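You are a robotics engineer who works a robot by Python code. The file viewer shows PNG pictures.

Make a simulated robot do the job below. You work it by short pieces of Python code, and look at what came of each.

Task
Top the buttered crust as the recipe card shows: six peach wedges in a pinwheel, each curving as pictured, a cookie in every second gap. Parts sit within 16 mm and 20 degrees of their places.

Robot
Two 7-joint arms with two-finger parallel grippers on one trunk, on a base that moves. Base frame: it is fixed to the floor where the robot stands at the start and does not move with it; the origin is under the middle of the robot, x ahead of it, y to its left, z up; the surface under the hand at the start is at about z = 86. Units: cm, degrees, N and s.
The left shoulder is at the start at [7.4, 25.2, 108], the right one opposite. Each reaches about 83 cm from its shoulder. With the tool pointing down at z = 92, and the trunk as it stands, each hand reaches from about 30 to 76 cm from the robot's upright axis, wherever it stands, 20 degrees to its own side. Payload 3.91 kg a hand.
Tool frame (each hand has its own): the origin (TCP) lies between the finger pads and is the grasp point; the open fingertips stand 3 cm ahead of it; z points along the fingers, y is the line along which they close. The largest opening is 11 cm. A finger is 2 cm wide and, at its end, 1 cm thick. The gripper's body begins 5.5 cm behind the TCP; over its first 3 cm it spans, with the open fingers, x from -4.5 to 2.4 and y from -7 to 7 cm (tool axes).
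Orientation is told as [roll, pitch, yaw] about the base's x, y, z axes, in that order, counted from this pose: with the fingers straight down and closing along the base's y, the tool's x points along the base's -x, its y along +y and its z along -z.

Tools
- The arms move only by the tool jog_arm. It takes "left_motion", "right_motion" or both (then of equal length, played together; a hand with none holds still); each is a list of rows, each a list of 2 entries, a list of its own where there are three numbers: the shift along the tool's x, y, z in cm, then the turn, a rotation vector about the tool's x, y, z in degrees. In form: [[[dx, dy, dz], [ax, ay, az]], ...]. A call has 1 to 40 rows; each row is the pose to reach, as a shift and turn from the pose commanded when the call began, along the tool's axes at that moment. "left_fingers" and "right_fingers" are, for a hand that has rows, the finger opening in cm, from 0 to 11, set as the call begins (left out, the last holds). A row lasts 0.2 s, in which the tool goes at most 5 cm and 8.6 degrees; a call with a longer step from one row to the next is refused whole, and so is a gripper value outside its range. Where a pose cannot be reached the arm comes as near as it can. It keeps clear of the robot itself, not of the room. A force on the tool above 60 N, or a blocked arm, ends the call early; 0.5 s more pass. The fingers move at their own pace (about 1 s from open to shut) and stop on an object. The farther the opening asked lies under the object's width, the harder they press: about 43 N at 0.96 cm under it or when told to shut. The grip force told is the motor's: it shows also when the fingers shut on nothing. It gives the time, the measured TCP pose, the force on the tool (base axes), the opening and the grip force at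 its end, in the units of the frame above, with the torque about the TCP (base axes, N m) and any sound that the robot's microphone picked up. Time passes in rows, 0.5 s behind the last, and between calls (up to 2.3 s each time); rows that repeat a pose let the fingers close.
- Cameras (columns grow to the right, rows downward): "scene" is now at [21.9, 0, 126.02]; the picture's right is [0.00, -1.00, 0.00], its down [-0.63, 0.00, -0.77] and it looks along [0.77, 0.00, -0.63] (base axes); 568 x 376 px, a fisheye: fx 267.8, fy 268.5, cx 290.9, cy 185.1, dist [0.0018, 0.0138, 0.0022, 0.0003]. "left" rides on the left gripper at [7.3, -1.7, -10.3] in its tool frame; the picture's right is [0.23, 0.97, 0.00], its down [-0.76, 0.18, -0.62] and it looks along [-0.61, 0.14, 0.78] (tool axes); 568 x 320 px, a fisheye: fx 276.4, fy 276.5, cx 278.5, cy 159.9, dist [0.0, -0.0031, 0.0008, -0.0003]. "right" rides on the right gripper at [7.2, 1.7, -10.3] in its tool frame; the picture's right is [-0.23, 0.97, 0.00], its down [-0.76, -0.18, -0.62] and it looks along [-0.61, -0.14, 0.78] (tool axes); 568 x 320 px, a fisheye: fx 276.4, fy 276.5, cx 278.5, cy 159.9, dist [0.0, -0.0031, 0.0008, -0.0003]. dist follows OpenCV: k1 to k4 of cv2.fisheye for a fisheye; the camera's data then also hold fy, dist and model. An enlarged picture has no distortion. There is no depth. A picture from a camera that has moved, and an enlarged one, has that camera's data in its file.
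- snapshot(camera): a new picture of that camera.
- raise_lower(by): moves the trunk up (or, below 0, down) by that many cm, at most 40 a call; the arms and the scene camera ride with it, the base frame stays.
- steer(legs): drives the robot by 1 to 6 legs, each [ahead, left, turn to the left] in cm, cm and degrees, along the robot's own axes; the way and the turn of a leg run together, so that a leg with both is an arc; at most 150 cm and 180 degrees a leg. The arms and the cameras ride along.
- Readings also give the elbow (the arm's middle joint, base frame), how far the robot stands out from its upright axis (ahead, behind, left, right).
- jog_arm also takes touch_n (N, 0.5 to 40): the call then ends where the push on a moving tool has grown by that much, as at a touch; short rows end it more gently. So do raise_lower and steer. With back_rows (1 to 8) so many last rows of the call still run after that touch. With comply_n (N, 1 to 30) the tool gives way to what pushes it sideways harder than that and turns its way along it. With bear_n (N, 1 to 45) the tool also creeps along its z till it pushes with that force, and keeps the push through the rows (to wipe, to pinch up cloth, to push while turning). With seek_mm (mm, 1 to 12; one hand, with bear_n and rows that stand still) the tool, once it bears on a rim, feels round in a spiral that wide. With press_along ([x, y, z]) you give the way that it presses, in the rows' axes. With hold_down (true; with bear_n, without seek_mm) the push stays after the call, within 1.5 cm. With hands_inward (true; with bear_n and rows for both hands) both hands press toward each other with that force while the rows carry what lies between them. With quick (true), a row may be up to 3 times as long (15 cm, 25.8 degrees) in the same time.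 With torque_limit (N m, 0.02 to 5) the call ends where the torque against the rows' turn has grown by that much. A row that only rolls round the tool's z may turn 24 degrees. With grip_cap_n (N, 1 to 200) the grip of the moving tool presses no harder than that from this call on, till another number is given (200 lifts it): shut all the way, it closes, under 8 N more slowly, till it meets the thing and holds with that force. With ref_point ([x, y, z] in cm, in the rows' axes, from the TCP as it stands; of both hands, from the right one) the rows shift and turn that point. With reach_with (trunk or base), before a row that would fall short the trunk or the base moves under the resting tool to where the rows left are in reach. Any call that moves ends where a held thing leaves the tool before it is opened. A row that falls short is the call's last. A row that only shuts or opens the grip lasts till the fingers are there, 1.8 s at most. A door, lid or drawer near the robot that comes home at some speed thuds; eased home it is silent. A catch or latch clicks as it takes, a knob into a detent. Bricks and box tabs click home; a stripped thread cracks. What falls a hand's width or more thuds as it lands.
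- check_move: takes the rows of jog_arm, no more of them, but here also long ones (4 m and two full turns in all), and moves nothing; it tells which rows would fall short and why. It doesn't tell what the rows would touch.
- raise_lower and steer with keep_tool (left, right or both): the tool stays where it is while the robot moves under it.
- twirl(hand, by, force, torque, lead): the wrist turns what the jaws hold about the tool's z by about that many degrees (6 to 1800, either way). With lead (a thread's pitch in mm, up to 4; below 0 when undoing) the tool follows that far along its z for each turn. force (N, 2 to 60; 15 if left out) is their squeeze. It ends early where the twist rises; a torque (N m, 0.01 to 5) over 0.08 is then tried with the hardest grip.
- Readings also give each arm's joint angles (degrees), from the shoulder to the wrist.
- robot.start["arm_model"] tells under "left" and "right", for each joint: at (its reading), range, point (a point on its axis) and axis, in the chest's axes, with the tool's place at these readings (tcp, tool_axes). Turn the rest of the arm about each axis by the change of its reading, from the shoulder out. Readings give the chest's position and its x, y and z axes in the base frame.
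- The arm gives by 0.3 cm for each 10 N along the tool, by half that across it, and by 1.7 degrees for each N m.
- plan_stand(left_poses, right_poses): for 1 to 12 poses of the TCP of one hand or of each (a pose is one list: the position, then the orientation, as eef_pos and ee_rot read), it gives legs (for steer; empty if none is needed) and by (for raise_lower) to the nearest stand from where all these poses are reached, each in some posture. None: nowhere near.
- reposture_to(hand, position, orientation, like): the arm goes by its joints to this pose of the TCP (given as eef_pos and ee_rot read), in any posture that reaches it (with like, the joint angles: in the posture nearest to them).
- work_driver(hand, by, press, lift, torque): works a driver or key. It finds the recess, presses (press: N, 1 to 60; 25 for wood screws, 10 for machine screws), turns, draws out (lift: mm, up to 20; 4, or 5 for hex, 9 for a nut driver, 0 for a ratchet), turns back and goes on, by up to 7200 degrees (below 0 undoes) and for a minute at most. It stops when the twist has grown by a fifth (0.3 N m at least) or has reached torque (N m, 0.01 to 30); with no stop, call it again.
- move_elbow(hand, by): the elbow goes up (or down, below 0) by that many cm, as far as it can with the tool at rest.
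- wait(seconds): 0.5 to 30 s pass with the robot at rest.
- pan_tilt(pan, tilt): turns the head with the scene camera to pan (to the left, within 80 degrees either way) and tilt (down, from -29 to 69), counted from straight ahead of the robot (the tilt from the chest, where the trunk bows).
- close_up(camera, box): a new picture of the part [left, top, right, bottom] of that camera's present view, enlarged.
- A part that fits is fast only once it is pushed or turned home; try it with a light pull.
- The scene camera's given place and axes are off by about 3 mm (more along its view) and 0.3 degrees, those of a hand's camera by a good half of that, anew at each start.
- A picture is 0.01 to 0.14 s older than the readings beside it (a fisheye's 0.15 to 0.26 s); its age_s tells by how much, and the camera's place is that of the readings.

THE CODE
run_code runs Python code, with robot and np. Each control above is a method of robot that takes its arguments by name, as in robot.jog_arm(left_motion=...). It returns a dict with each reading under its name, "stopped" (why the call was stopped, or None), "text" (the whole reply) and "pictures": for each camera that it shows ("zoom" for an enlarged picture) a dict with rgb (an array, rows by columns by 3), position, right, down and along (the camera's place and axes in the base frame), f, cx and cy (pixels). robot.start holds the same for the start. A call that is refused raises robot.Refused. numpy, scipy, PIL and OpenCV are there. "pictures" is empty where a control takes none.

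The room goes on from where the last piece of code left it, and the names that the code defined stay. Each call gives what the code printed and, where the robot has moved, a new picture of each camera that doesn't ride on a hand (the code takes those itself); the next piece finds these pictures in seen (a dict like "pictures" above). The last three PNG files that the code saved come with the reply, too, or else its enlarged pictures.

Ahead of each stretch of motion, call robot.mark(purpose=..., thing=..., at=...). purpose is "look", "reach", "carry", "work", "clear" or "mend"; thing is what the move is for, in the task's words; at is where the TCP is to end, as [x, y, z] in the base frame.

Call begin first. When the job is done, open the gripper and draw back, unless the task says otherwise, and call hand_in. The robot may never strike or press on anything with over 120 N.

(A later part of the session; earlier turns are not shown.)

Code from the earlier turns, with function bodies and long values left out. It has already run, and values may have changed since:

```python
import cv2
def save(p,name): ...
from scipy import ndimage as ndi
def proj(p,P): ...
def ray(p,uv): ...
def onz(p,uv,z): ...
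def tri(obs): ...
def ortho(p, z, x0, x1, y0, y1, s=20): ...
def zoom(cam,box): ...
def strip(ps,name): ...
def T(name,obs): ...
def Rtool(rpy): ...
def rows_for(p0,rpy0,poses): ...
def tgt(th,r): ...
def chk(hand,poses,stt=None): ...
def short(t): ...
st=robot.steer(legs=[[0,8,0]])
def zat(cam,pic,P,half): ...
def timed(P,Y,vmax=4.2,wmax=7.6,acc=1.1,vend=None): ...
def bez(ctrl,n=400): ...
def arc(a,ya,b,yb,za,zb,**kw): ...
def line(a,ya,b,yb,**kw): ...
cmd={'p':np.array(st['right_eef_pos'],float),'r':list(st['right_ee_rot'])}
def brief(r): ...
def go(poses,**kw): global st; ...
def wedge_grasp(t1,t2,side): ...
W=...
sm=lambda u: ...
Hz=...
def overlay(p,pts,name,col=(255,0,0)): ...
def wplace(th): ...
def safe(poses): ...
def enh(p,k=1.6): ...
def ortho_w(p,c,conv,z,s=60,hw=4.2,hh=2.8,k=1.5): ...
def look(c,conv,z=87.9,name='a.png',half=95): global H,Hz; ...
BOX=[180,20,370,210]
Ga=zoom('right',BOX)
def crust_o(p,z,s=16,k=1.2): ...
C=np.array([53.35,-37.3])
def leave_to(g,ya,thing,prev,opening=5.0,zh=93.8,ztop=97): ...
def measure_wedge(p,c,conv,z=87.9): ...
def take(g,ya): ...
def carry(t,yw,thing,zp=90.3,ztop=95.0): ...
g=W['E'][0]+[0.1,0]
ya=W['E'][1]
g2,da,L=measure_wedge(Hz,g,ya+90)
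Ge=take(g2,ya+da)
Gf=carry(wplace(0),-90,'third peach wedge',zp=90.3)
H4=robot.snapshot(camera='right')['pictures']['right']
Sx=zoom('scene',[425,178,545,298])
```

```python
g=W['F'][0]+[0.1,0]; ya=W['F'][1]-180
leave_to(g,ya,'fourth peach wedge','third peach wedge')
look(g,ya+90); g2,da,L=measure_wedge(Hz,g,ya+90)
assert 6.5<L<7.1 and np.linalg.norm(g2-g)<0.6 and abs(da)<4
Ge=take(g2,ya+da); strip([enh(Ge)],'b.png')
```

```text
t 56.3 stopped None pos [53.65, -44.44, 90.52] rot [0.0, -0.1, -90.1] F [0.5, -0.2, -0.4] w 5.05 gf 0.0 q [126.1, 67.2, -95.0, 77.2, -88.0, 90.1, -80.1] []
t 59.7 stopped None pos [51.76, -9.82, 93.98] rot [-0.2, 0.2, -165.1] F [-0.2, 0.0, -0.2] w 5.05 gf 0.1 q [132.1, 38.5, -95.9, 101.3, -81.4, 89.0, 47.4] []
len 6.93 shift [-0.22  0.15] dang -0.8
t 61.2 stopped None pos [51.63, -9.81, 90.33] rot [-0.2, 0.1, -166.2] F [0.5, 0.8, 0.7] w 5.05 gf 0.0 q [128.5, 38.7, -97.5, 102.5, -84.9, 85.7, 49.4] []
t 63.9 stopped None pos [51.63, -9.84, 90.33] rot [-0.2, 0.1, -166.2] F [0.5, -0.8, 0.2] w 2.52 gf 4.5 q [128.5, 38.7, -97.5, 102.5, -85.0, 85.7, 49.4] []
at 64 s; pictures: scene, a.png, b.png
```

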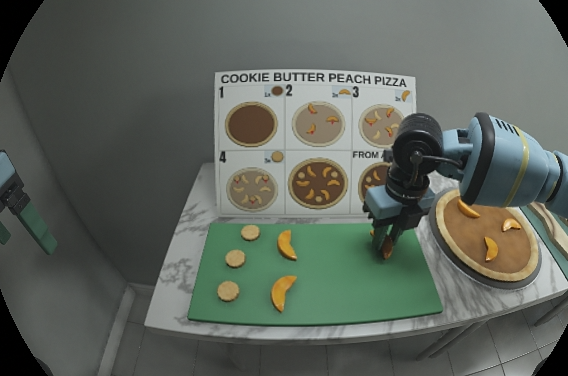

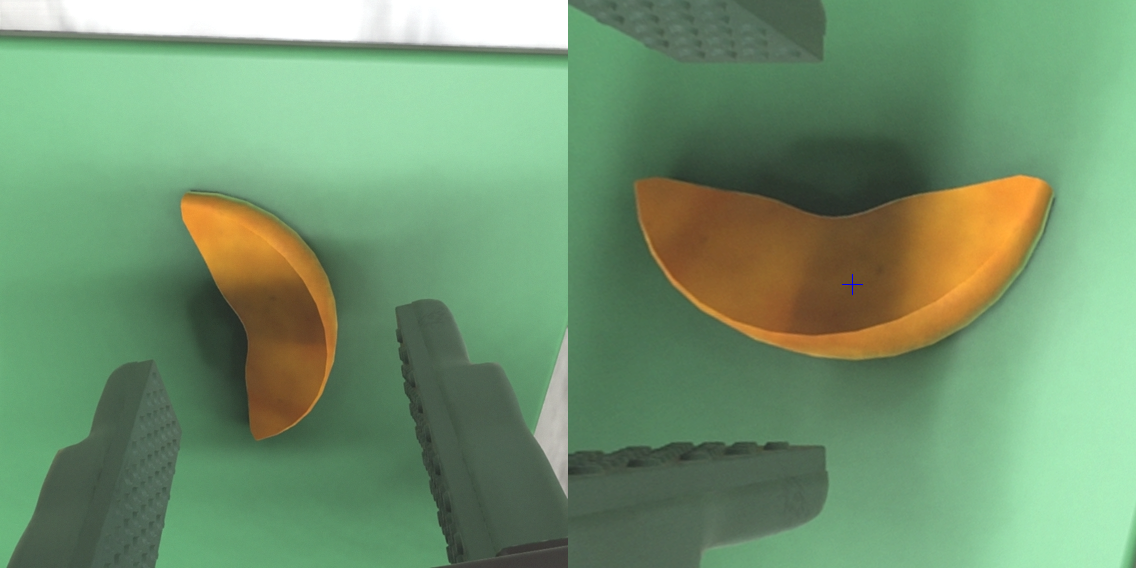

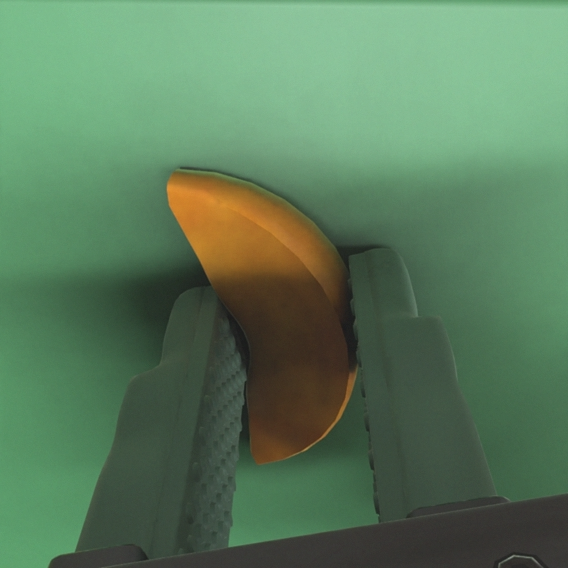

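```python
Gf=carry(wplace(300),-149,'fourth peach wedge',zp=90.28,ztop=95.5)
strip([enh(Ge),enh(Gf,1.2)],'a.png')
H4=robot.snapshot(camera='right')['pictures']['right']; Sx=zoom('scene',[425,178,545,298]); strip([crust_o(H4,87.9),crust_o(Sx,87.9)],'b.png')
```

```text
19 [[51.5, -9.7, 90.4], [51.5, -9.8, 91.1], [51.4, -10.3, 92.2], [51.2, -11.6, 93.0], [47.7, -37.3, 93.7], [47.5, -39.3, 93.1], [47.3, -40.6, 92.3], [47.2, -41.1, 91.3], [47.2, -41.2, 90.6], [47.2, -41.2, 90.3]]
t 67.9 stopped None pos [47.29, -41.07, 90.4] rot [-0.1, 0.0, -149.4] F [-0.5, 0.6, 0.2] w 2.52 gf 4.3 q [126.8, 77.5, -95.4, 98.2, -88.6, 90.3, -10.0] []
at 68 s; pictures: scene, a.png, b.png
```

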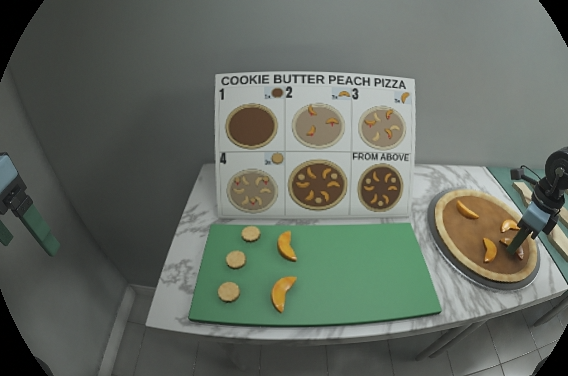

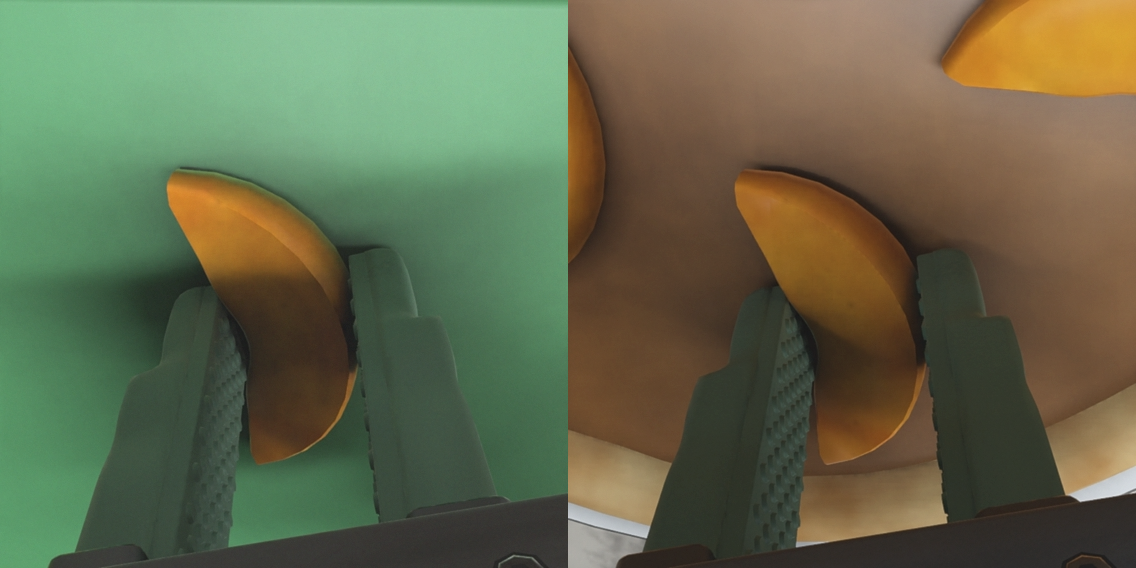

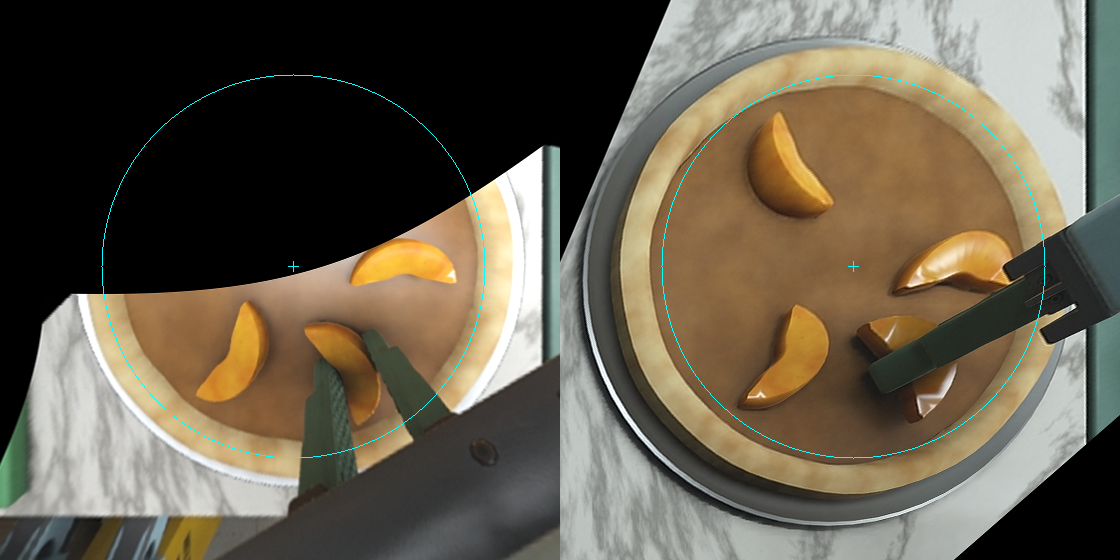

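```python
g=W['D'][0]+[0.1,0]; ya=W['D'][1]-180
leave_to(g,ya,'fifth peach wedge','fourth peach wedge')
look(g,ya-90); g2,da,L=measure_wedge(Hz,g,ya-90)
assert 6.5<L<7.1 and np.linalg.norm(g2-g)<0.6 and abs(da)<4
Ge=take(g2,ya+da); strip([enh(Ga),enh(Ge)],'b.png')
```

```text
t 68.7 stopped None pos [47.26, -41.07, 90.39] rot [-0.1, 0.1, -148.9] F [0.3, 0.8, 0.0] w 5.0 gf 0.0 q [126.7, 77.5, -95.3, 98.3, -88.6, 90.3, -10.3] []
t 72.5 stopped None pos [51.72, 8.9, 93.86] rot [0.0, -0.2, -170.8] F [0.3, 0.3, 0.4] w 5.0 gf 0.0 q [130.9, 9.2, -95.3, 83.6, -79.7, 87.6, 64.5] []
len 6.89 shift [-0.13  0.13] dang 1.4
t 74.0 stopped None pos [51.58, 9.13, 90.45] rot [-0.1, -0.3, -169.4] F [-0.6, 0.3, 0.0] w 5.0 gf 0.0 q [127.9, 9.0, -97.1, 84.1, -82.5, 84.9, 63.8] []
t 76.6 stopped None pos [51.57, 9.1, 90.44] rot [-0.1, -0.3, -169.4] F [-1.0, -0.1, 0.5] w 2.51 gf 5.6 q [127.8, 9.0, -97.1, 84.2, -82.5, 84.8, 63.8] []
at 77 s; pictures: scene, a.png, b.png
```

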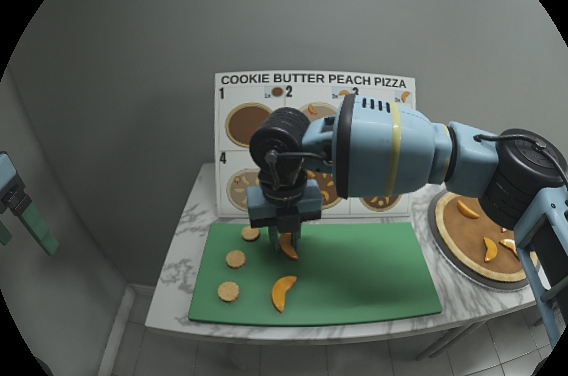

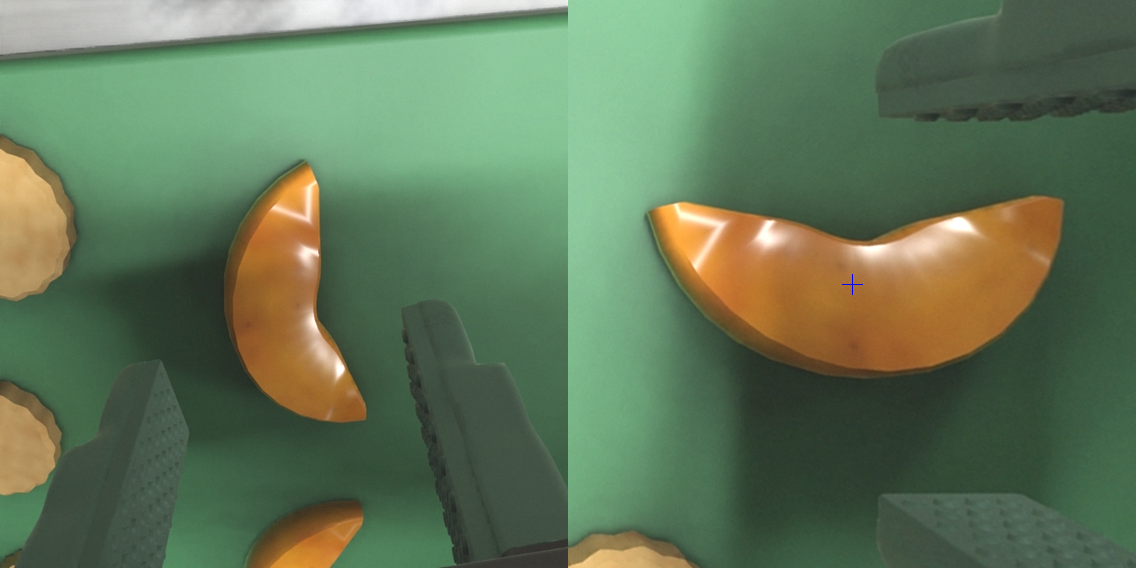

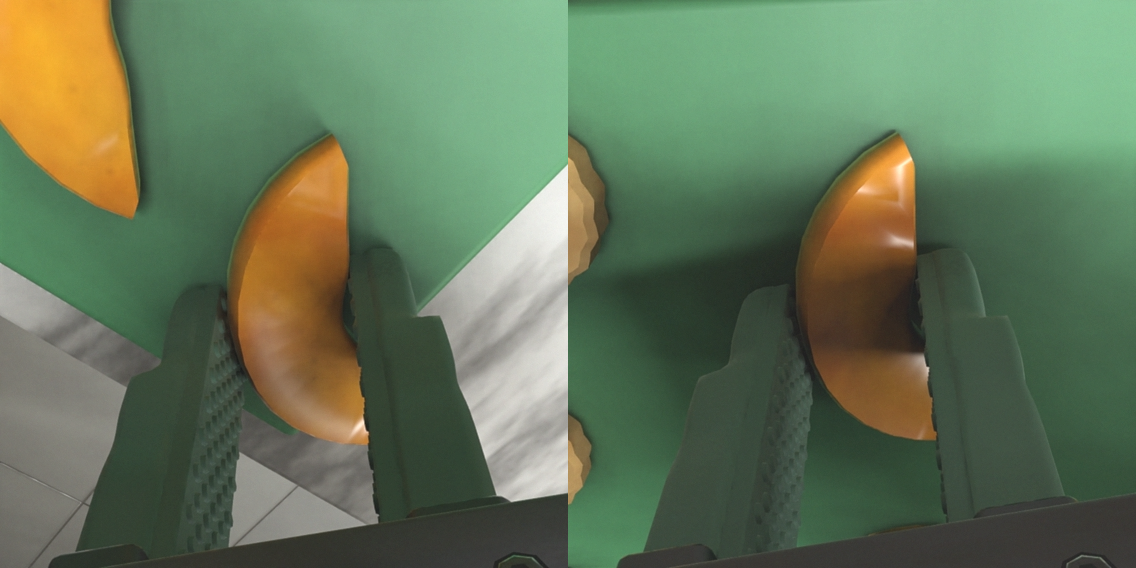

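```python
Gf=carry(wplace(180),-90,'fifth peach wedge',zp=90.32,ztop=95.3)
strip([enh(Ge),enh(Gf,1.2)],'a.png')
H4=robot.snapshot(camera='right')['pictures']['right']; Sx=zoom('scene',[425,178,545,298]); strip([crust_o(H4,87.9),crust_o(Sx,87.9)],'b.png')
```

```text
22 [[51.5, 9.0, 90.4], [51.5, 9.0, 91.1], [51.5, 8.4, 92.0], [51.6, 7.1, 92.8], [52.9, -26.2, 93.4], [53.0, -28.0, 92.9], [53.1, -29.4, 92.2], [53.1, -30.0, 91.3], [53.1, -30.0, 90.6], [53.1, -30.0, 90.3]]
t 81.5 stopped None pos [53.0, -30.05, 90.41] rot [-0.1, 0.0, -90.0] F [-0.1, 0.9, -0.4] w 2.51 gf 5.0 q [127.1, 60.9, -96.0, 95.7, -87.1, 89.2, -55.4] []
at 81 s; pictures: scene, a.png, b.png
```

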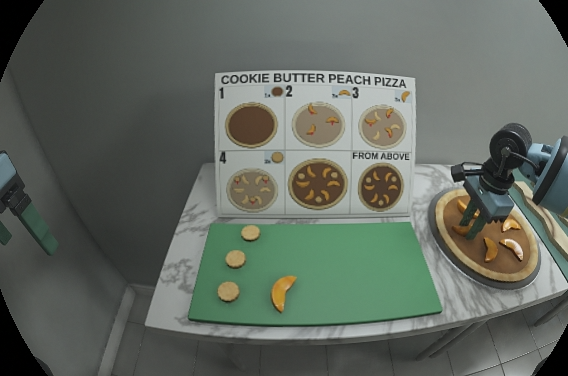

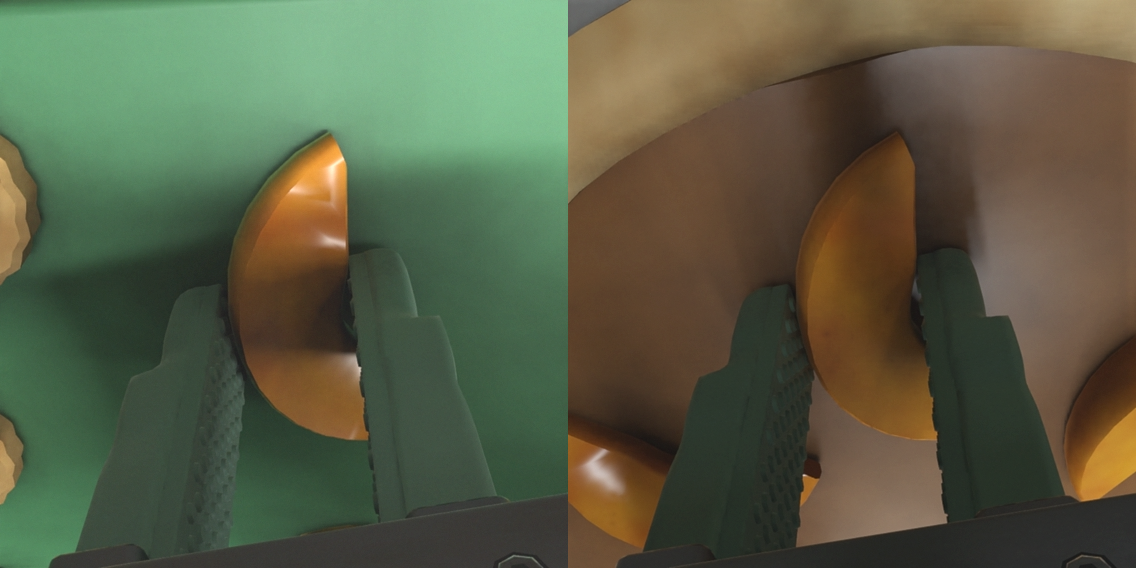

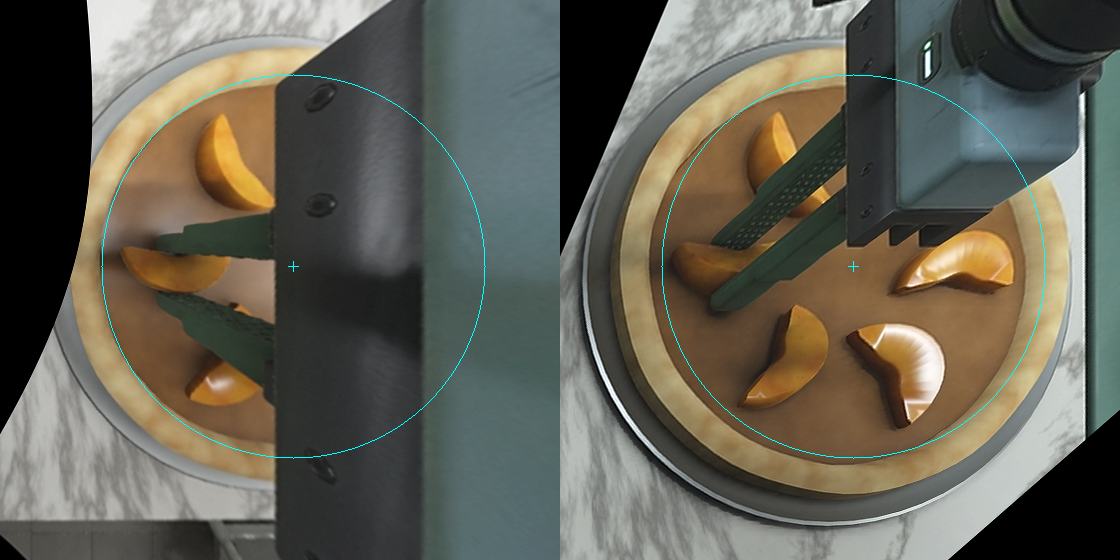

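```python
g=W['A'][0]+[-0.05,0]; ya=W['A'][1]
leave_to(g,ya,'sixth peach wedge','fifth peach wedge')
look(g,ya+90); g2,da,L=measure_wedge(Hz,g,ya+90)
assert 6.5<L<7.1 and np.linalg.norm(g2-g)<0.6 and abs(da)<4
Ge=take(g2,ya+da); strip([enh(Ge)],'b.png')
```

```text
t 82.0 stopped None pos [52.99, -30.05, 90.4] rot [-0.1, 0.0, -90.0] F [0.3, -0.6, -0.1] w 5.0 gf 0.0 q [127.1, 60.9, -96.0, 95.7, -87.1, 89.2, -55.4] []
t 85.4 stopped None pos [42.34, 9.46, 93.87] rot [0.2, 0.1, -20.7] F [-0.9, 0.6, 0.8] w 5.0 gf 0.0 q [128.7, 12.0, -90.0, 103.5, -82.1, 89.7, -67.9] []
len 6.82 shift [-0.13  0.24] dang -0.1
t 86.9 stopped None pos [42.18, 9.71, 90.35] rot [0.1, 0.1, -20.7] F [0.2, -0.1, -0.1] w 5.0 gf 0.0 q [125.5, 11.6, -92.7, 104.2, -86.1, 87.1, -67.0] []
t 89.4 stopped None pos [42.17, 9.71, 90.33] rot [0.1, 0.1, -20.7] F [0.9, 0.0, -0.3] w 2.51 gf 4.9 q [125.5, 11.6, -92.7, 104.2, -86.1, 87.1, -67.0] []
at 89 s; pictures: scene, a.png, b.png
```

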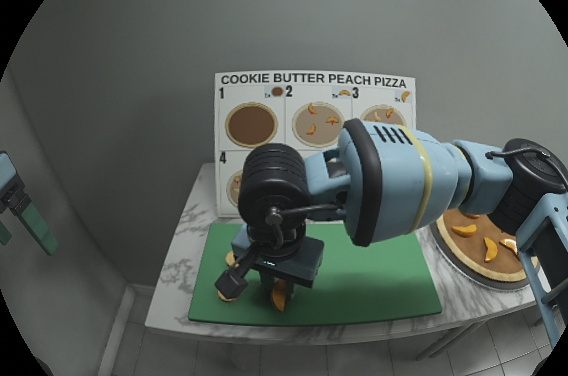

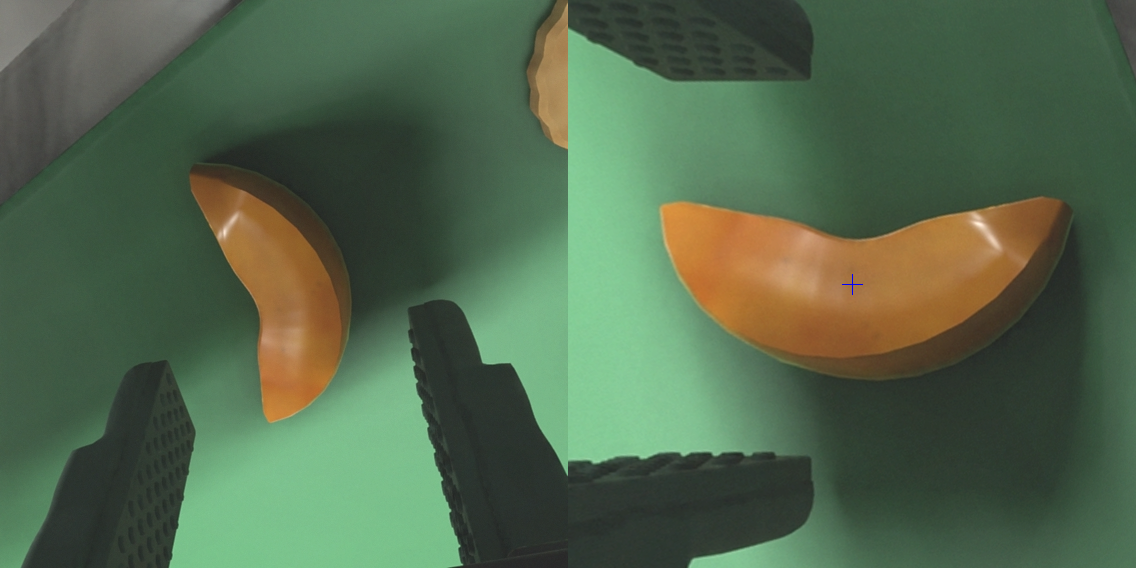

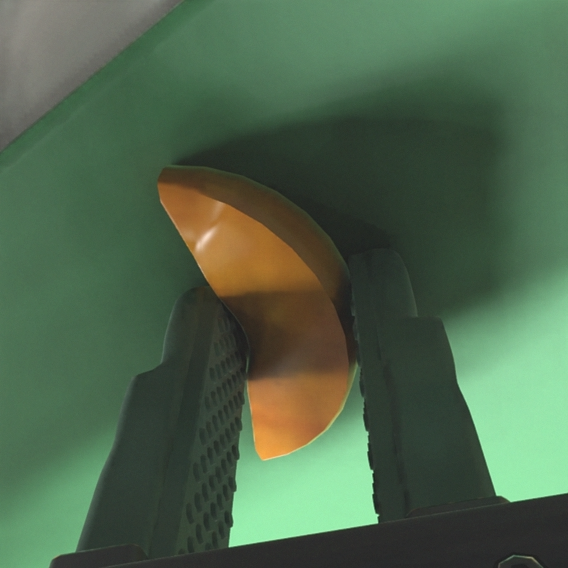

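```python
Gf=carry(wplace(60),-30,'sixth peach wedge',zp=90.3,ztop=95.8)
strip([enh(Ge),enh(Gf,1.2)],'a.png')
H4=robot.snapshot(camera='right')['pictures']['right']; Sx=zoom('scene',[425,178,545,298]); strip([crust_o(H4,87.9),crust_o(Sx,87.9)],'b.png')
# finger clearance at a cookie place, by closing direction
def wedge_poly(th):
    a=np.radians(th-90); r=np.array([np.cos(a),np.sin(a)]); t=np.array([-r[1],r[0]])
    u=np.linspace(-3.4,3.4,60); out=np.sqrt(3.46**2-u**2)-0.58; inn=np.interp(abs(u),[0,1,3,3.4],[0.65,0.33,-0.08,0])
    return np.vstack([C+(7.27+u)[:,None]*r+(v-1.25)[:,None]*t for v in(out,inn)])
WP=np.vstack([wedge_poly(th) for th in range(0,360,60)])
for rel in range(-90,90,10):
    c=tgt(32,8.9); a=np.radians(32-90+rel); y=np.array([np.cos(a),np.sin(a)]); x=np.array([-y[1],y[0]])
    F=np.array([c+s*v*y+u*x for s in(-1,1) for v in np.linspace(1.75,3.4,8) for u in np.linspace(-1,1,9)])
    print(rel,'wedge %.2f'%np.linalg.norm(F[:,None]-WP[None],axis=2).min(),'rim %.2f'%(12-np.linalg.norm(F-C,axis=1).max()))
```

```text
27 [[42.1, 9.8, 90.4], [42.1, 9.7, 91.1], [42.3, 9.1, 92.1], [42.7, 7.9, 92.8], [58.5, -36.9, 93.4], [59.1, -38.7, 92.9], [59.5, -40.0, 92.2], [59.8, -40.6, 91.3], [59.8, -40.7, 90.6], [59.8, -40.7, 90.3]]
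t 95.1 stopped None pos [59.81, -40.6, 90.31] rot [-0.2, -0.1, -29.8] F [0.5, -0.5, 0.5] w 2.51 gf 4.8 q [123.8, 54.6, -92.6, 64.2, -88.5, 90.6, -140.6] []
-90 wedge 0.04 rim 1.53
-80 wedge 0.01 rim 1.05
-70 wedge 0.03 rim 0.63
-60 wedge 0.03 rim 0.28
-50 wedge 0.04 rim -0.01
-40 wedge 0.06 rim -0.23
-30 wedge 0.05 rim -0.37
-20 wedge 0.08 rim -0.44
-10 wedge 0.28 rim -0.43
0 wedge 0.58 rim -0.34
10 wedge 0.41 rim -0.43
20 wedge 0.07 rim -0.44
30 wedge 0.03 rim -0.37
40 wedge 0.04 rim -0.23
50 wedge 0.01 rim -0.01
60 wedge 0.01 rim 0.28
70 wedge 0.04 rim 0.63
80 wedge 0.04 rim 1.05
at 95 s; pictures: scene, a.png, b.png
```

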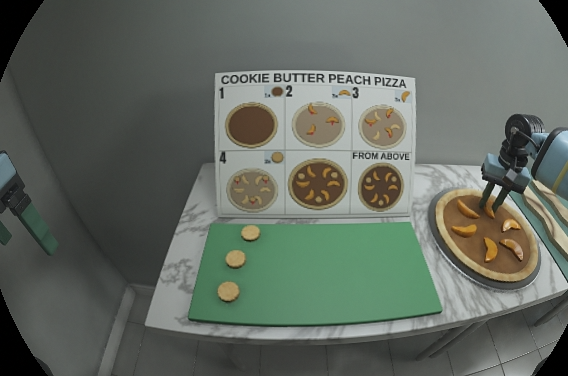

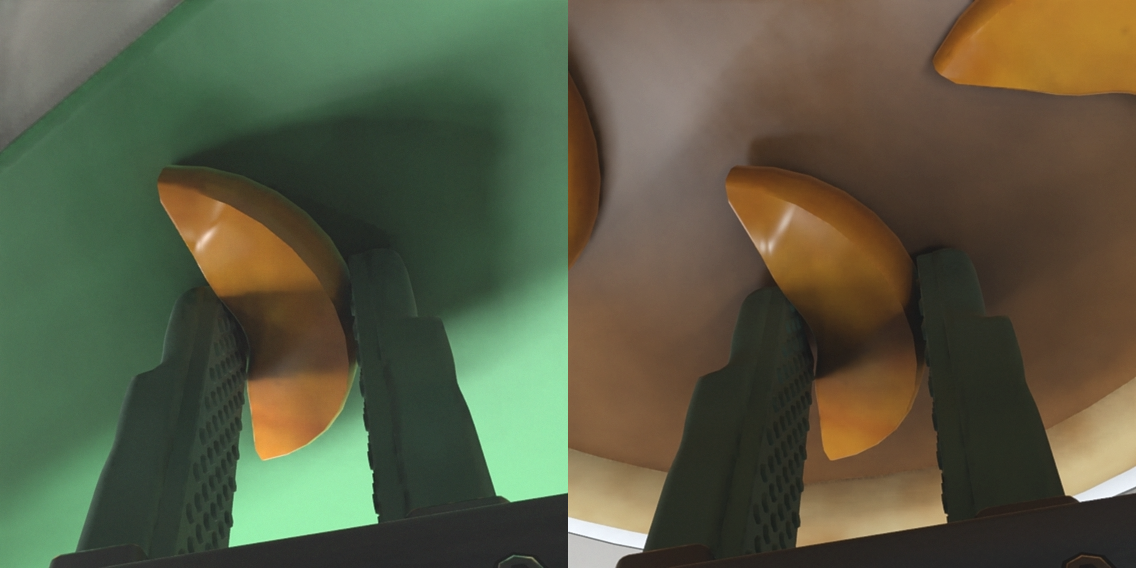

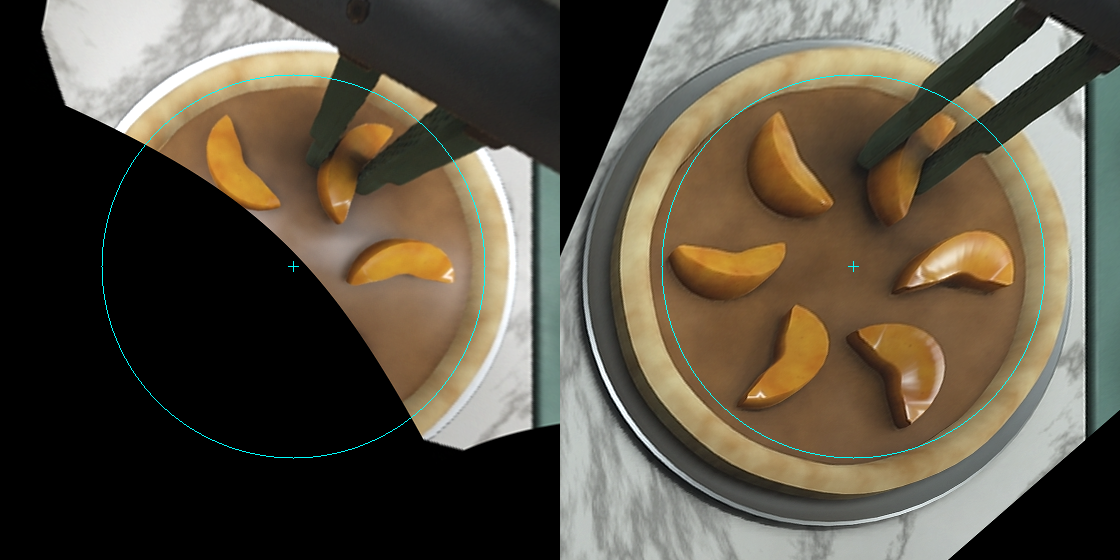

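```python
K={'k1':np.array([41.85,18.0]),'k2':np.array([48.42,17.62]),'k3':np.array([54.45,15.6])}
def measure_cookie(p,c,z=87.9):
    s=60; o=ortho_w(p,c,0,z,s=s,hw=3,hh=3,k=1).astype(float)
    m=(o[...,0]>o[...,1]*1.1)&(o[...,0]>20); m=ndi.binary_opening(ndi.binary_fill_holes(m),iterations=2)
    lab,_=ndi.label(m); m=lab==lab[180,180]; vv,uu=np.nonzero(m)
    g=np.array(c)+[vv.mean()/s-3,uu.mean()/s-3]; D=2*np.sqrt(m.sum()/np.pi)/s
    print('diam %.2f'%D,'shift',(g-c).round(2)); return g,D
g=K['k3']; ya=-28
leave_to(g,ya,'first cookie','sixth peach wedge',opening=5.2,zh=93.3)
look(g,180); g2,D=measure_cookie(Hz,g,87.75)
```

```text
t 95.7 stopped None pos [59.8, -40.63, 90.32] rot [0.2, 0.2, -29.8] F [0.3, -0.9, 0.5] w 5.22 gf 0.0 q [123.7, 54.6, -92.4, 63.9, -88.1, 90.6, -140.9] []
t 99.7 stopped None pos [54.54, 15.58, 93.25] rot [0.1, 0.4, -27.9] F [0.4, -1.0, -0.2] w 5.22 gf 0.2 q [126.8, -4.5, -90.9, 63.1, -84.0, 91.3, -84.4] []
diam 3.59 shift [-0.15 -0.02]
at 100 s; pictures: scene, a.png
```

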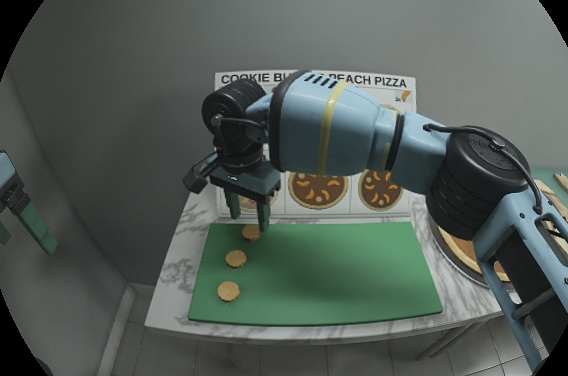

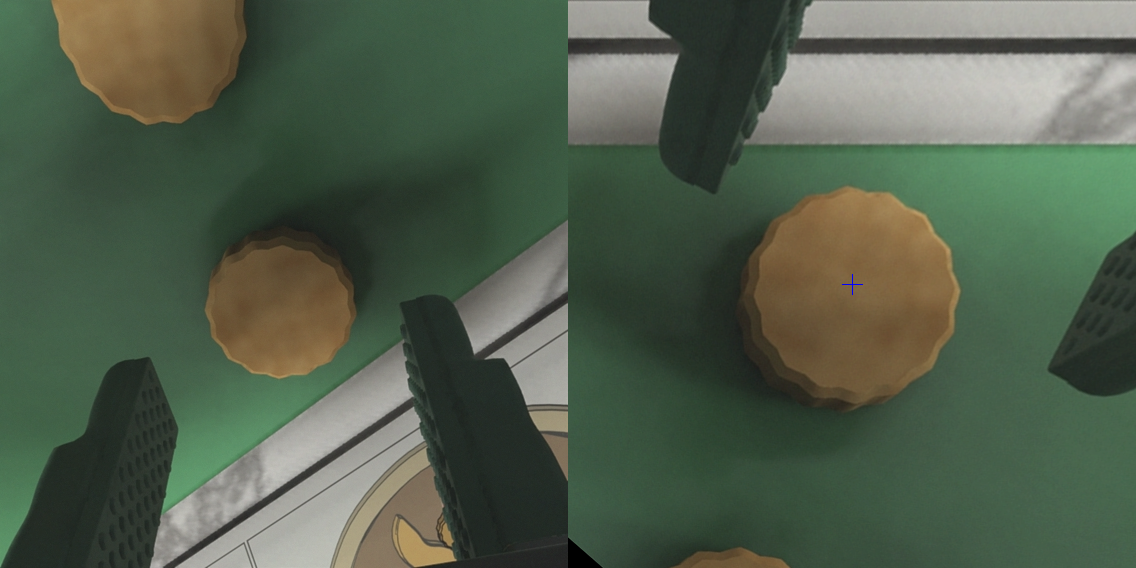

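```python
g2,D=measure_cookie(Hz,g,87.55); ZG=90.18
Ge=take(g2,ya); strip([enh(Ge)],'a.png')
```

```text
diam 3.64 shift [-0.08 -0.07]
t 100.9 stopped None pos [54.49, 15.55, 90.41] rot [0.0, 0.4, -27.9] F [0.3, -0.6, 0.6] w 5.22 gf 0.1 q [124.2, -4.2, -92.5, 64.2, -85.8, 88.9, -83.8] []
t 102.5 stopped None pos [54.48, 15.55, 90.4] rot [0.0, 0.4, -27.9] F [-0.2, -0.1, 0.0] w 3.52 gf 5.3 q [124.2, -4.2, -92.5, 64.2, -85.8, 88.9, -83.8] []
at 103 s; pictures: scene, a.png
```

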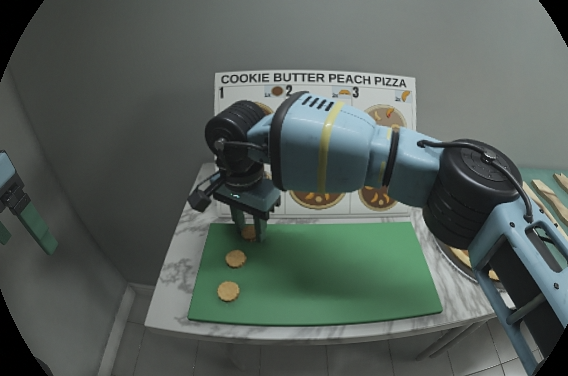

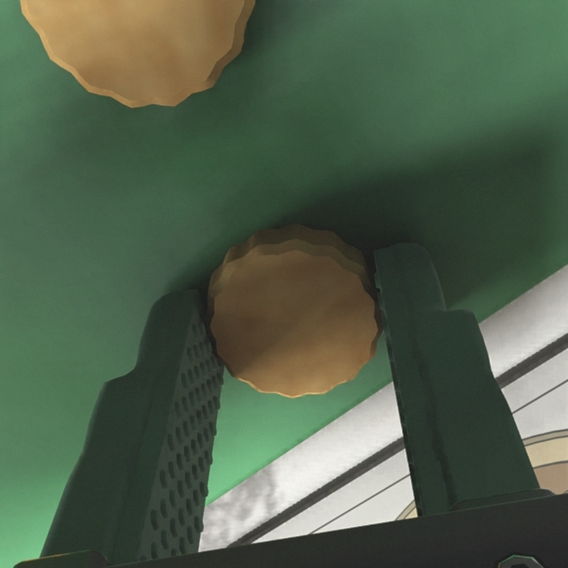

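```python
def carry_cookie(th,yw,thing,r=8.7):
    t=tgt(th,r)
    poses=safe(arc(cmd['p'],cmd['r'][2],[*t,92.1],yw,96,95.5,vmax=3.0,wmax=6.0,acc=0.5))
    robot.mark(purpose='carry',thing=thing,at=[*map(float,t),90.35]); go(poses)
    Hh=robot.snapshot(camera='right')['pictures']['right']; Z=zoom('right',[130,0,430,220])
    o=np.ascontiguousarray(ortho_w(Z,t,180,87.5,s=40,hw=7.1,hh=7.1,k=1.3).astype(np.uint8))[:568,:568].copy()
    a=np.radians(yw); x=np.array([np.cos(a),np.sin(a)]); y=np.array([-x[1],x[0]])
    for s in(-1,1):
        q=np.array([s*v*y+u*x for u,v in((-1,1.76),(1,1.76),(1,3.15),(-1,3.15))])
        cv2.polylines(o,[np.round(np.c_[284-q[:,1]*40,284-q[:,0]*40]).astype(np.int32)],True,(0,255,255),1)
    cv2.circle(o,(284,284),70,(0,255,255),1)
    strip([enh(zoom('right',BOX),1.2),o],'a.png'); return t
t=carry_cookie(152,-27,'first cookie')
```

```text
t 107.3 stopped None pos [57.45, -29.61, 92.18] rot [0.0, 0.2, -27.1] F [0.0, 0.2, -0.4] w 3.52 gf 5.3 q [125.5, 53.7, -91.6, 83.8, -87.5, 92.4, -122.8] []
at 107 s; pictures: scene, a.png
```

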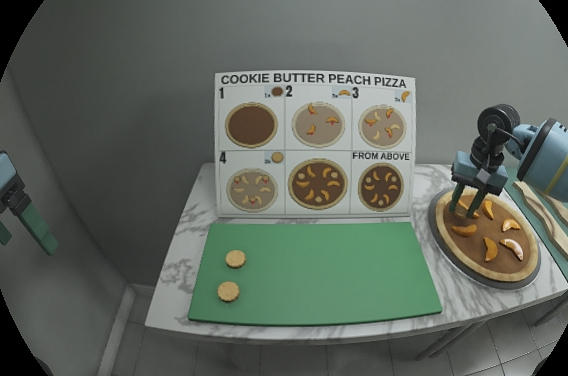

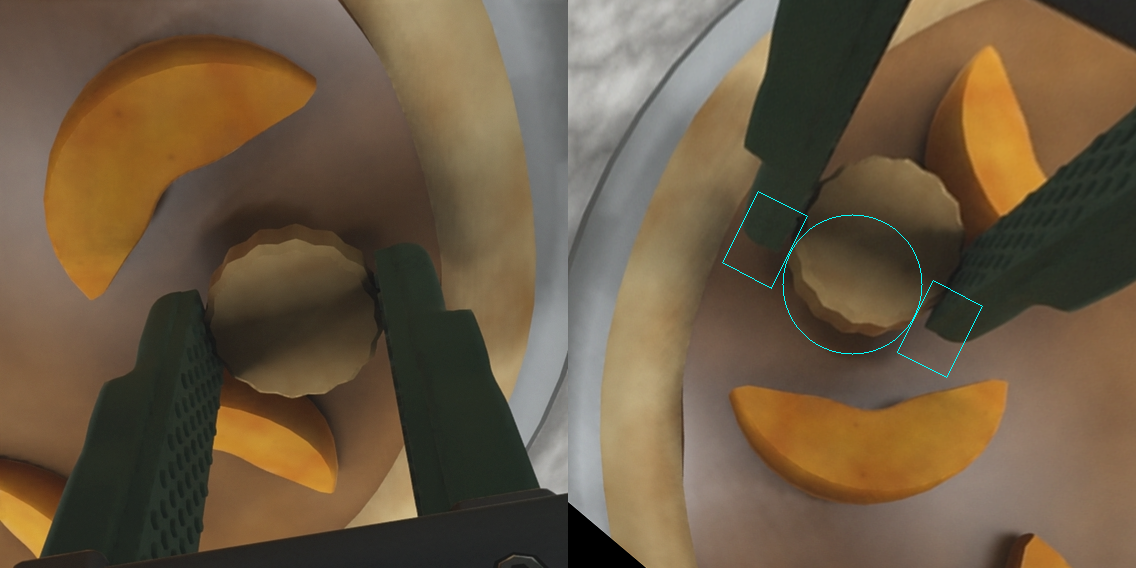

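```python
go(line(cmd['p'],cmd['r'][2],[*t,90.35],cmd['r'][2],vmax=0.5,acc=0.3),touch_n=3)
strip([enh(zoom('right',BOX),1.3)],'a.png')
```

```text
t 108.9 stopped None pos [57.47, -29.64, 90.45] rot [-0.1, 0.1, -27.1] F [-1.2, 1.1, 1.3] w 3.52 gf 5.1 q [123.8, 53.9, -91.9, 84.1, -88.3, 90.6, -122.7] []
at 109 s; pictures: scene, a.png
```

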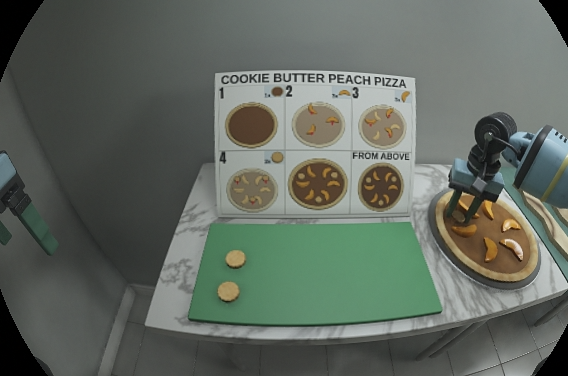

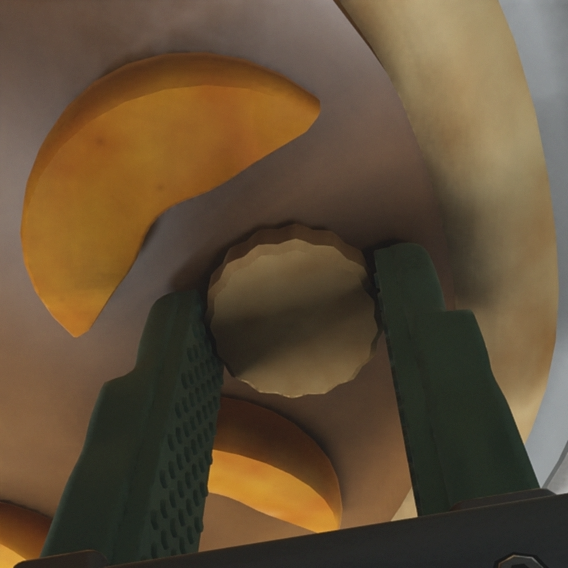

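```python
def leave_gap(b,yb,prev,purpose,thing,at):
    robot.mark(purpose='clear',thing=prev,at=[float(v) for v in cmd['p']])
    go([(cmd['p'],cmd['r'])],right_fingers=4.2)
    assert st['right_grip_width']>3.9
    a=cmd['p']; a2=a+[0,0,1.6]; b=np.array(b,float); y0=cmd['r'][2]
    P=np.vstack([np.linspace(a,a2,40)[:-1],bez([a2,[a[0],a[1],95],[a[0],a[1],97],[b[0],b[1],max(97,b[2]-2)],b])])
    f=np.linalg.norm(P[:,:2]-a[:2],axis=1)/np.linalg.norm(b[:2]-a[:2])
    poses=safe(timed(P,y0+(yb-y0)*f,acc=0.8))
    robot.mark(purpose=purpose,thing=thing,at=[float(v) for v in at]); go(poses)
def take_cookie(g,ya):
    go(line(cmd['p'],cmd['r'][2],[*g,ZG],ya,vmax=1.2,acc=0.3),right_fingers=5.0)
    go([(cmd['p'],cmd['r'])],right_fingers=0,grip_cap_n=3)
    return zoom('right',BOX)
g=K['k2']; ya=-40
leave_gap([*g,94.2],ya,'first cookie','reach','second cookie',[*g,ZG])
look(g,180); g2,D=measure_cookie(Hz,g,87.55)
assert 3.4<D<3.9 and np.linalg.norm(g2-g)<0.5
Ge=take_cookie(g2,ya); strip([enh(Ge)],'b.png')
```

```text
t 109.5 stopped None pos [57.48, -29.64, 90.44] rot [-0.1, 0.1, -27.1] F [0.9, -0.1, -0.2] w 4.22 gf 0.1 q [123.8, 53.9, -91.9, 84.1, -88.3, 90.6, -122.8] []
t 113.6 stopped None pos [48.5, 17.73, 94.41] rot [0.1, 0.0, -39.9] F [-0.3, -0.4, 1.1] w 4.22 gf 0.1 q [128.9, -4.2, -90.7, 75.3, -82.2, 90.6, -60.6] []
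diam 3.68 shift [-0.04  0.  ]
t 115.5 stopped None pos [48.58, 17.88, 90.45] rot [0.1, 0.0, -39.9] F [0.4, 0.6, -0.4] w 5.02 gf 0.1 q [126.2, -3.9, -94.3, 76.4, -83.9, 86.6, -60.1] []
t 116.9 stopped None pos [48.59, 17.89, 90.42] rot [0.1, 0.0, -39.9] F [-0.6, -0.1, -0.2] w 3.51 gf 4.9 q [126.2, -4.0, -94.3, 76.4, -84.0, 86.6, -60.1] []
at 117 s; pictures: scene, a.png, b.png
```

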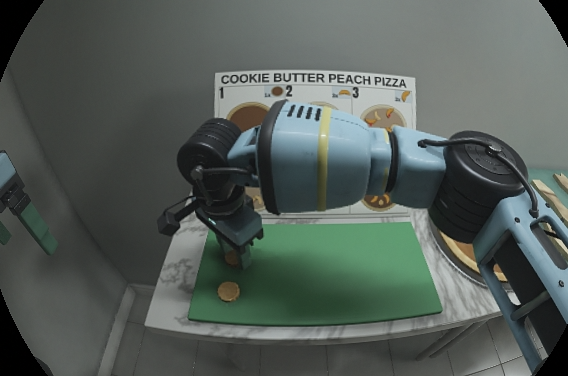

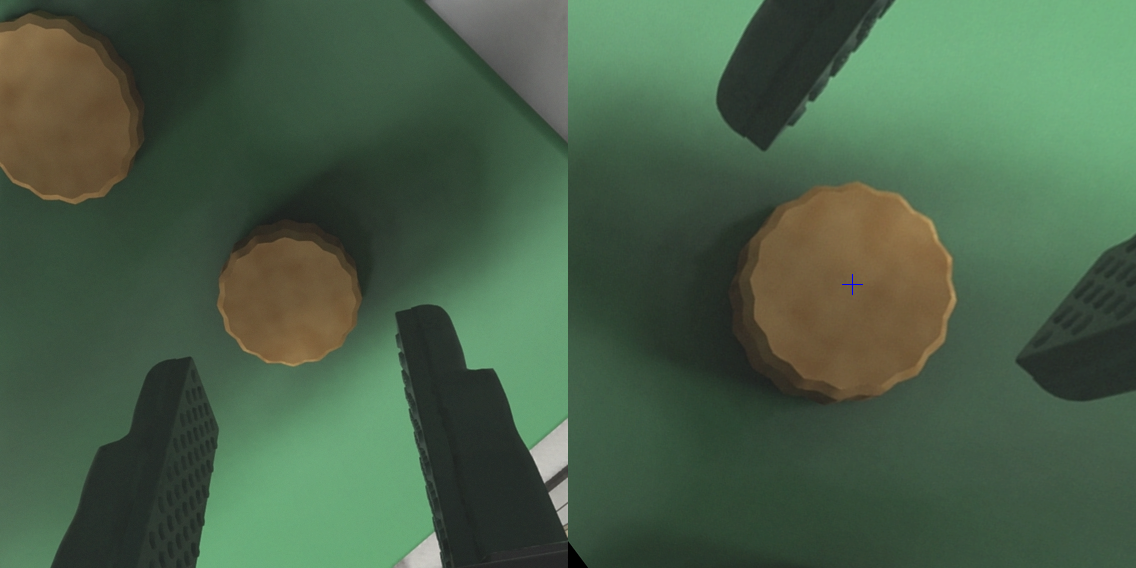

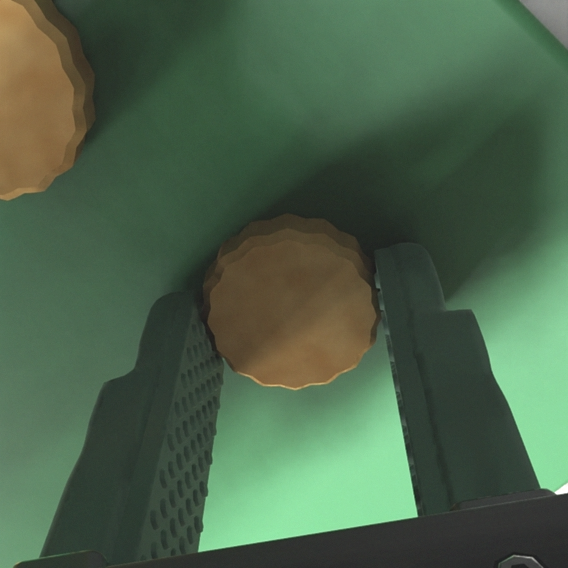

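```python
t=carry_cookie(272,-87,'second cookie')
```

```text
t 122.4 stopped None pos [44.83, -37.4, 92.22] rot [-0.2, 0.1, -86.9] F [0.1, 0.0, 0.2] w 3.51 gf 4.5 q [129.3, 79.3, -93.6, 107.7, -87.1, 93.8, -64.6] []
at 122 s; pictures: scene, a.png
```

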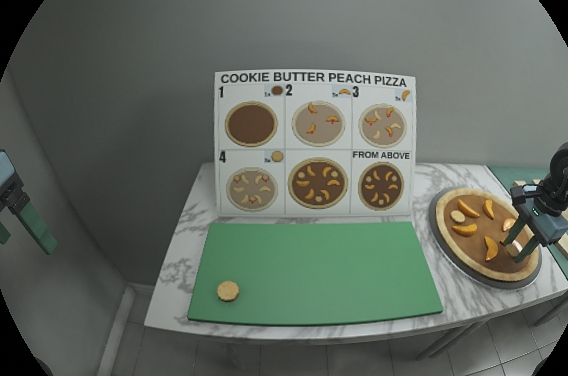

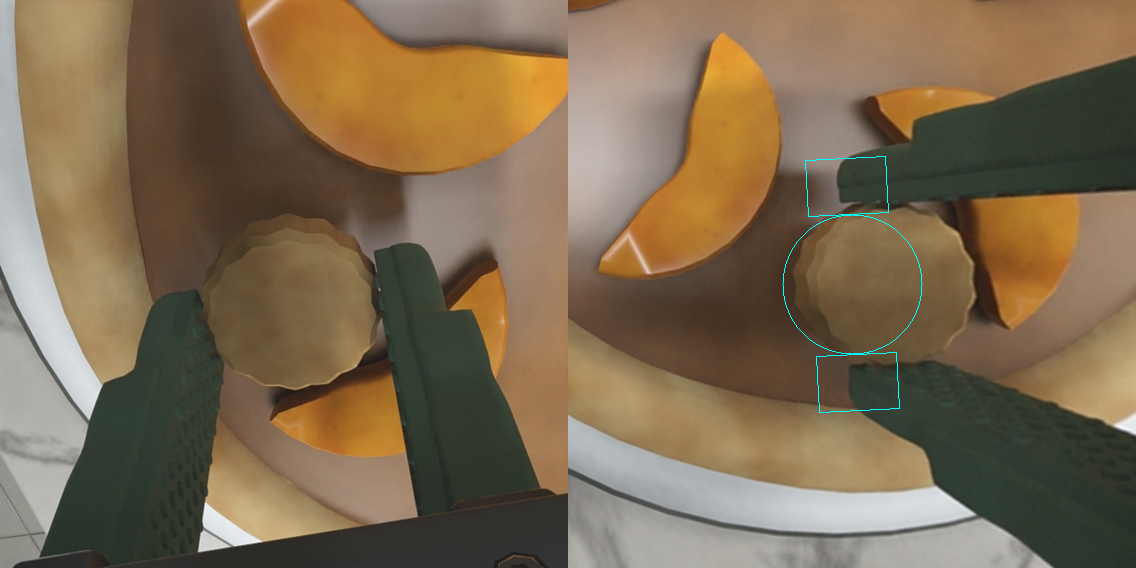

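```python
t=t+[0.12,0.0]
go(line(cmd['p'],cmd['r'][2],[*t,90.35],cmd['r'][2],vmax=0.5,acc=0.3),touch_n=3)
strip([enh(zoom('right',BOX),1.3)],'a.png')
```

```text
t 123.9 stopped None pos [44.79, -37.54, 90.3] rot [-0.2, 0.0, -86.9] F [0.5, -0.5, -0.5] w 3.51 gf 4.7 q [128.9, 79.3, -96.7, 107.8, -88.3, 90.6, -64.7] []
at 124 s; pictures: scene, a.png
```

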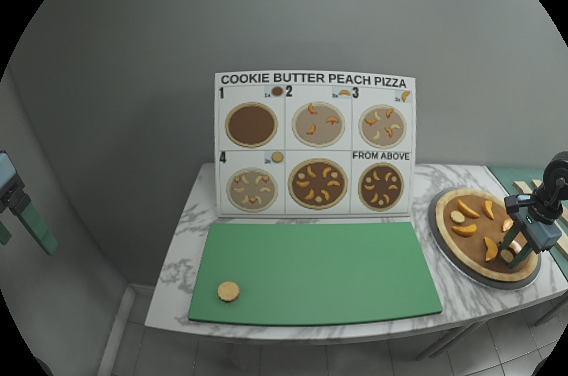

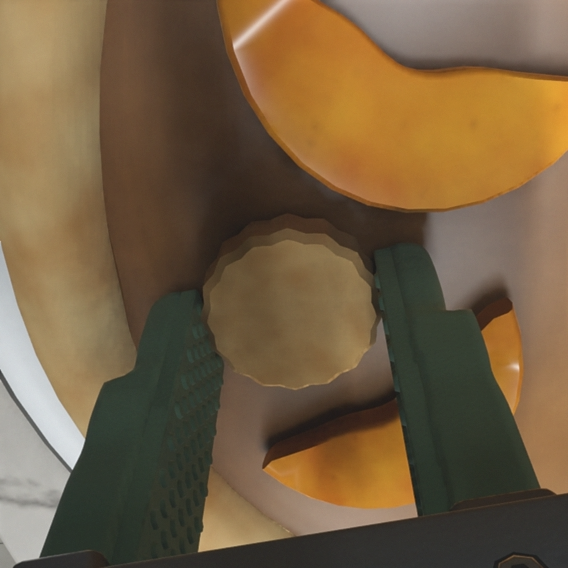

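```python
g=K['k1']; ya=-95
leave_gap([*g,94.2],ya,'second cookie','reach','third cookie',[*g,ZG])
look(g,180); g2,D=measure_cookie(Hz,g,87.55)
assert 3.4<D<3.9 and np.linalg.norm(g2-g)<0.5
Ge=take_cookie(g2,ya); strip([enh(Ge)],'b.png')
```

```text
t 124.5 stopped None pos [44.79, -37.55, 90.29] rot [-0.2, 0.0, -86.9] F [-0.4, -0.4, 0.8] w 4.23 gf 0.1 q [128.9, 79.3, -96.7, 107.8, -88.3, 90.6, -64.7] []
t 128.9 stopped None pos [41.91, 17.87, 94.37] rot [-0.2, 0.2, -94.9] F [-0.4, 1.4, -0.5] w 4.23 gf 0.2 q [132.6, -2.5, -92.8, 89.9, -78.4, 86.5, 6.7] []
diam 3.64 shift [-0.17  0.05]
t 130.7 stopped None pos [41.89, 18.0, 90.35] rot [-0.2, 0.2, -94.9] F [-0.1, 0.4, -0.3] w 5.02 gf 0.1 q [129.1, -2.8, -95.9, 90.5, -81.9, 83.4, 7.4] []
t 132.6 stopped None pos [41.89, 18.01, 90.34] rot [-0.2, 0.2, -94.9] F [0.9, -0.5, 0.2] w 3.5 gf 4.8 q [129.1, -2.8, -95.9, 90.5, -81.9, 83.4, 7.4] []
at 133 s; pictures: scene, a.png, b.png
```

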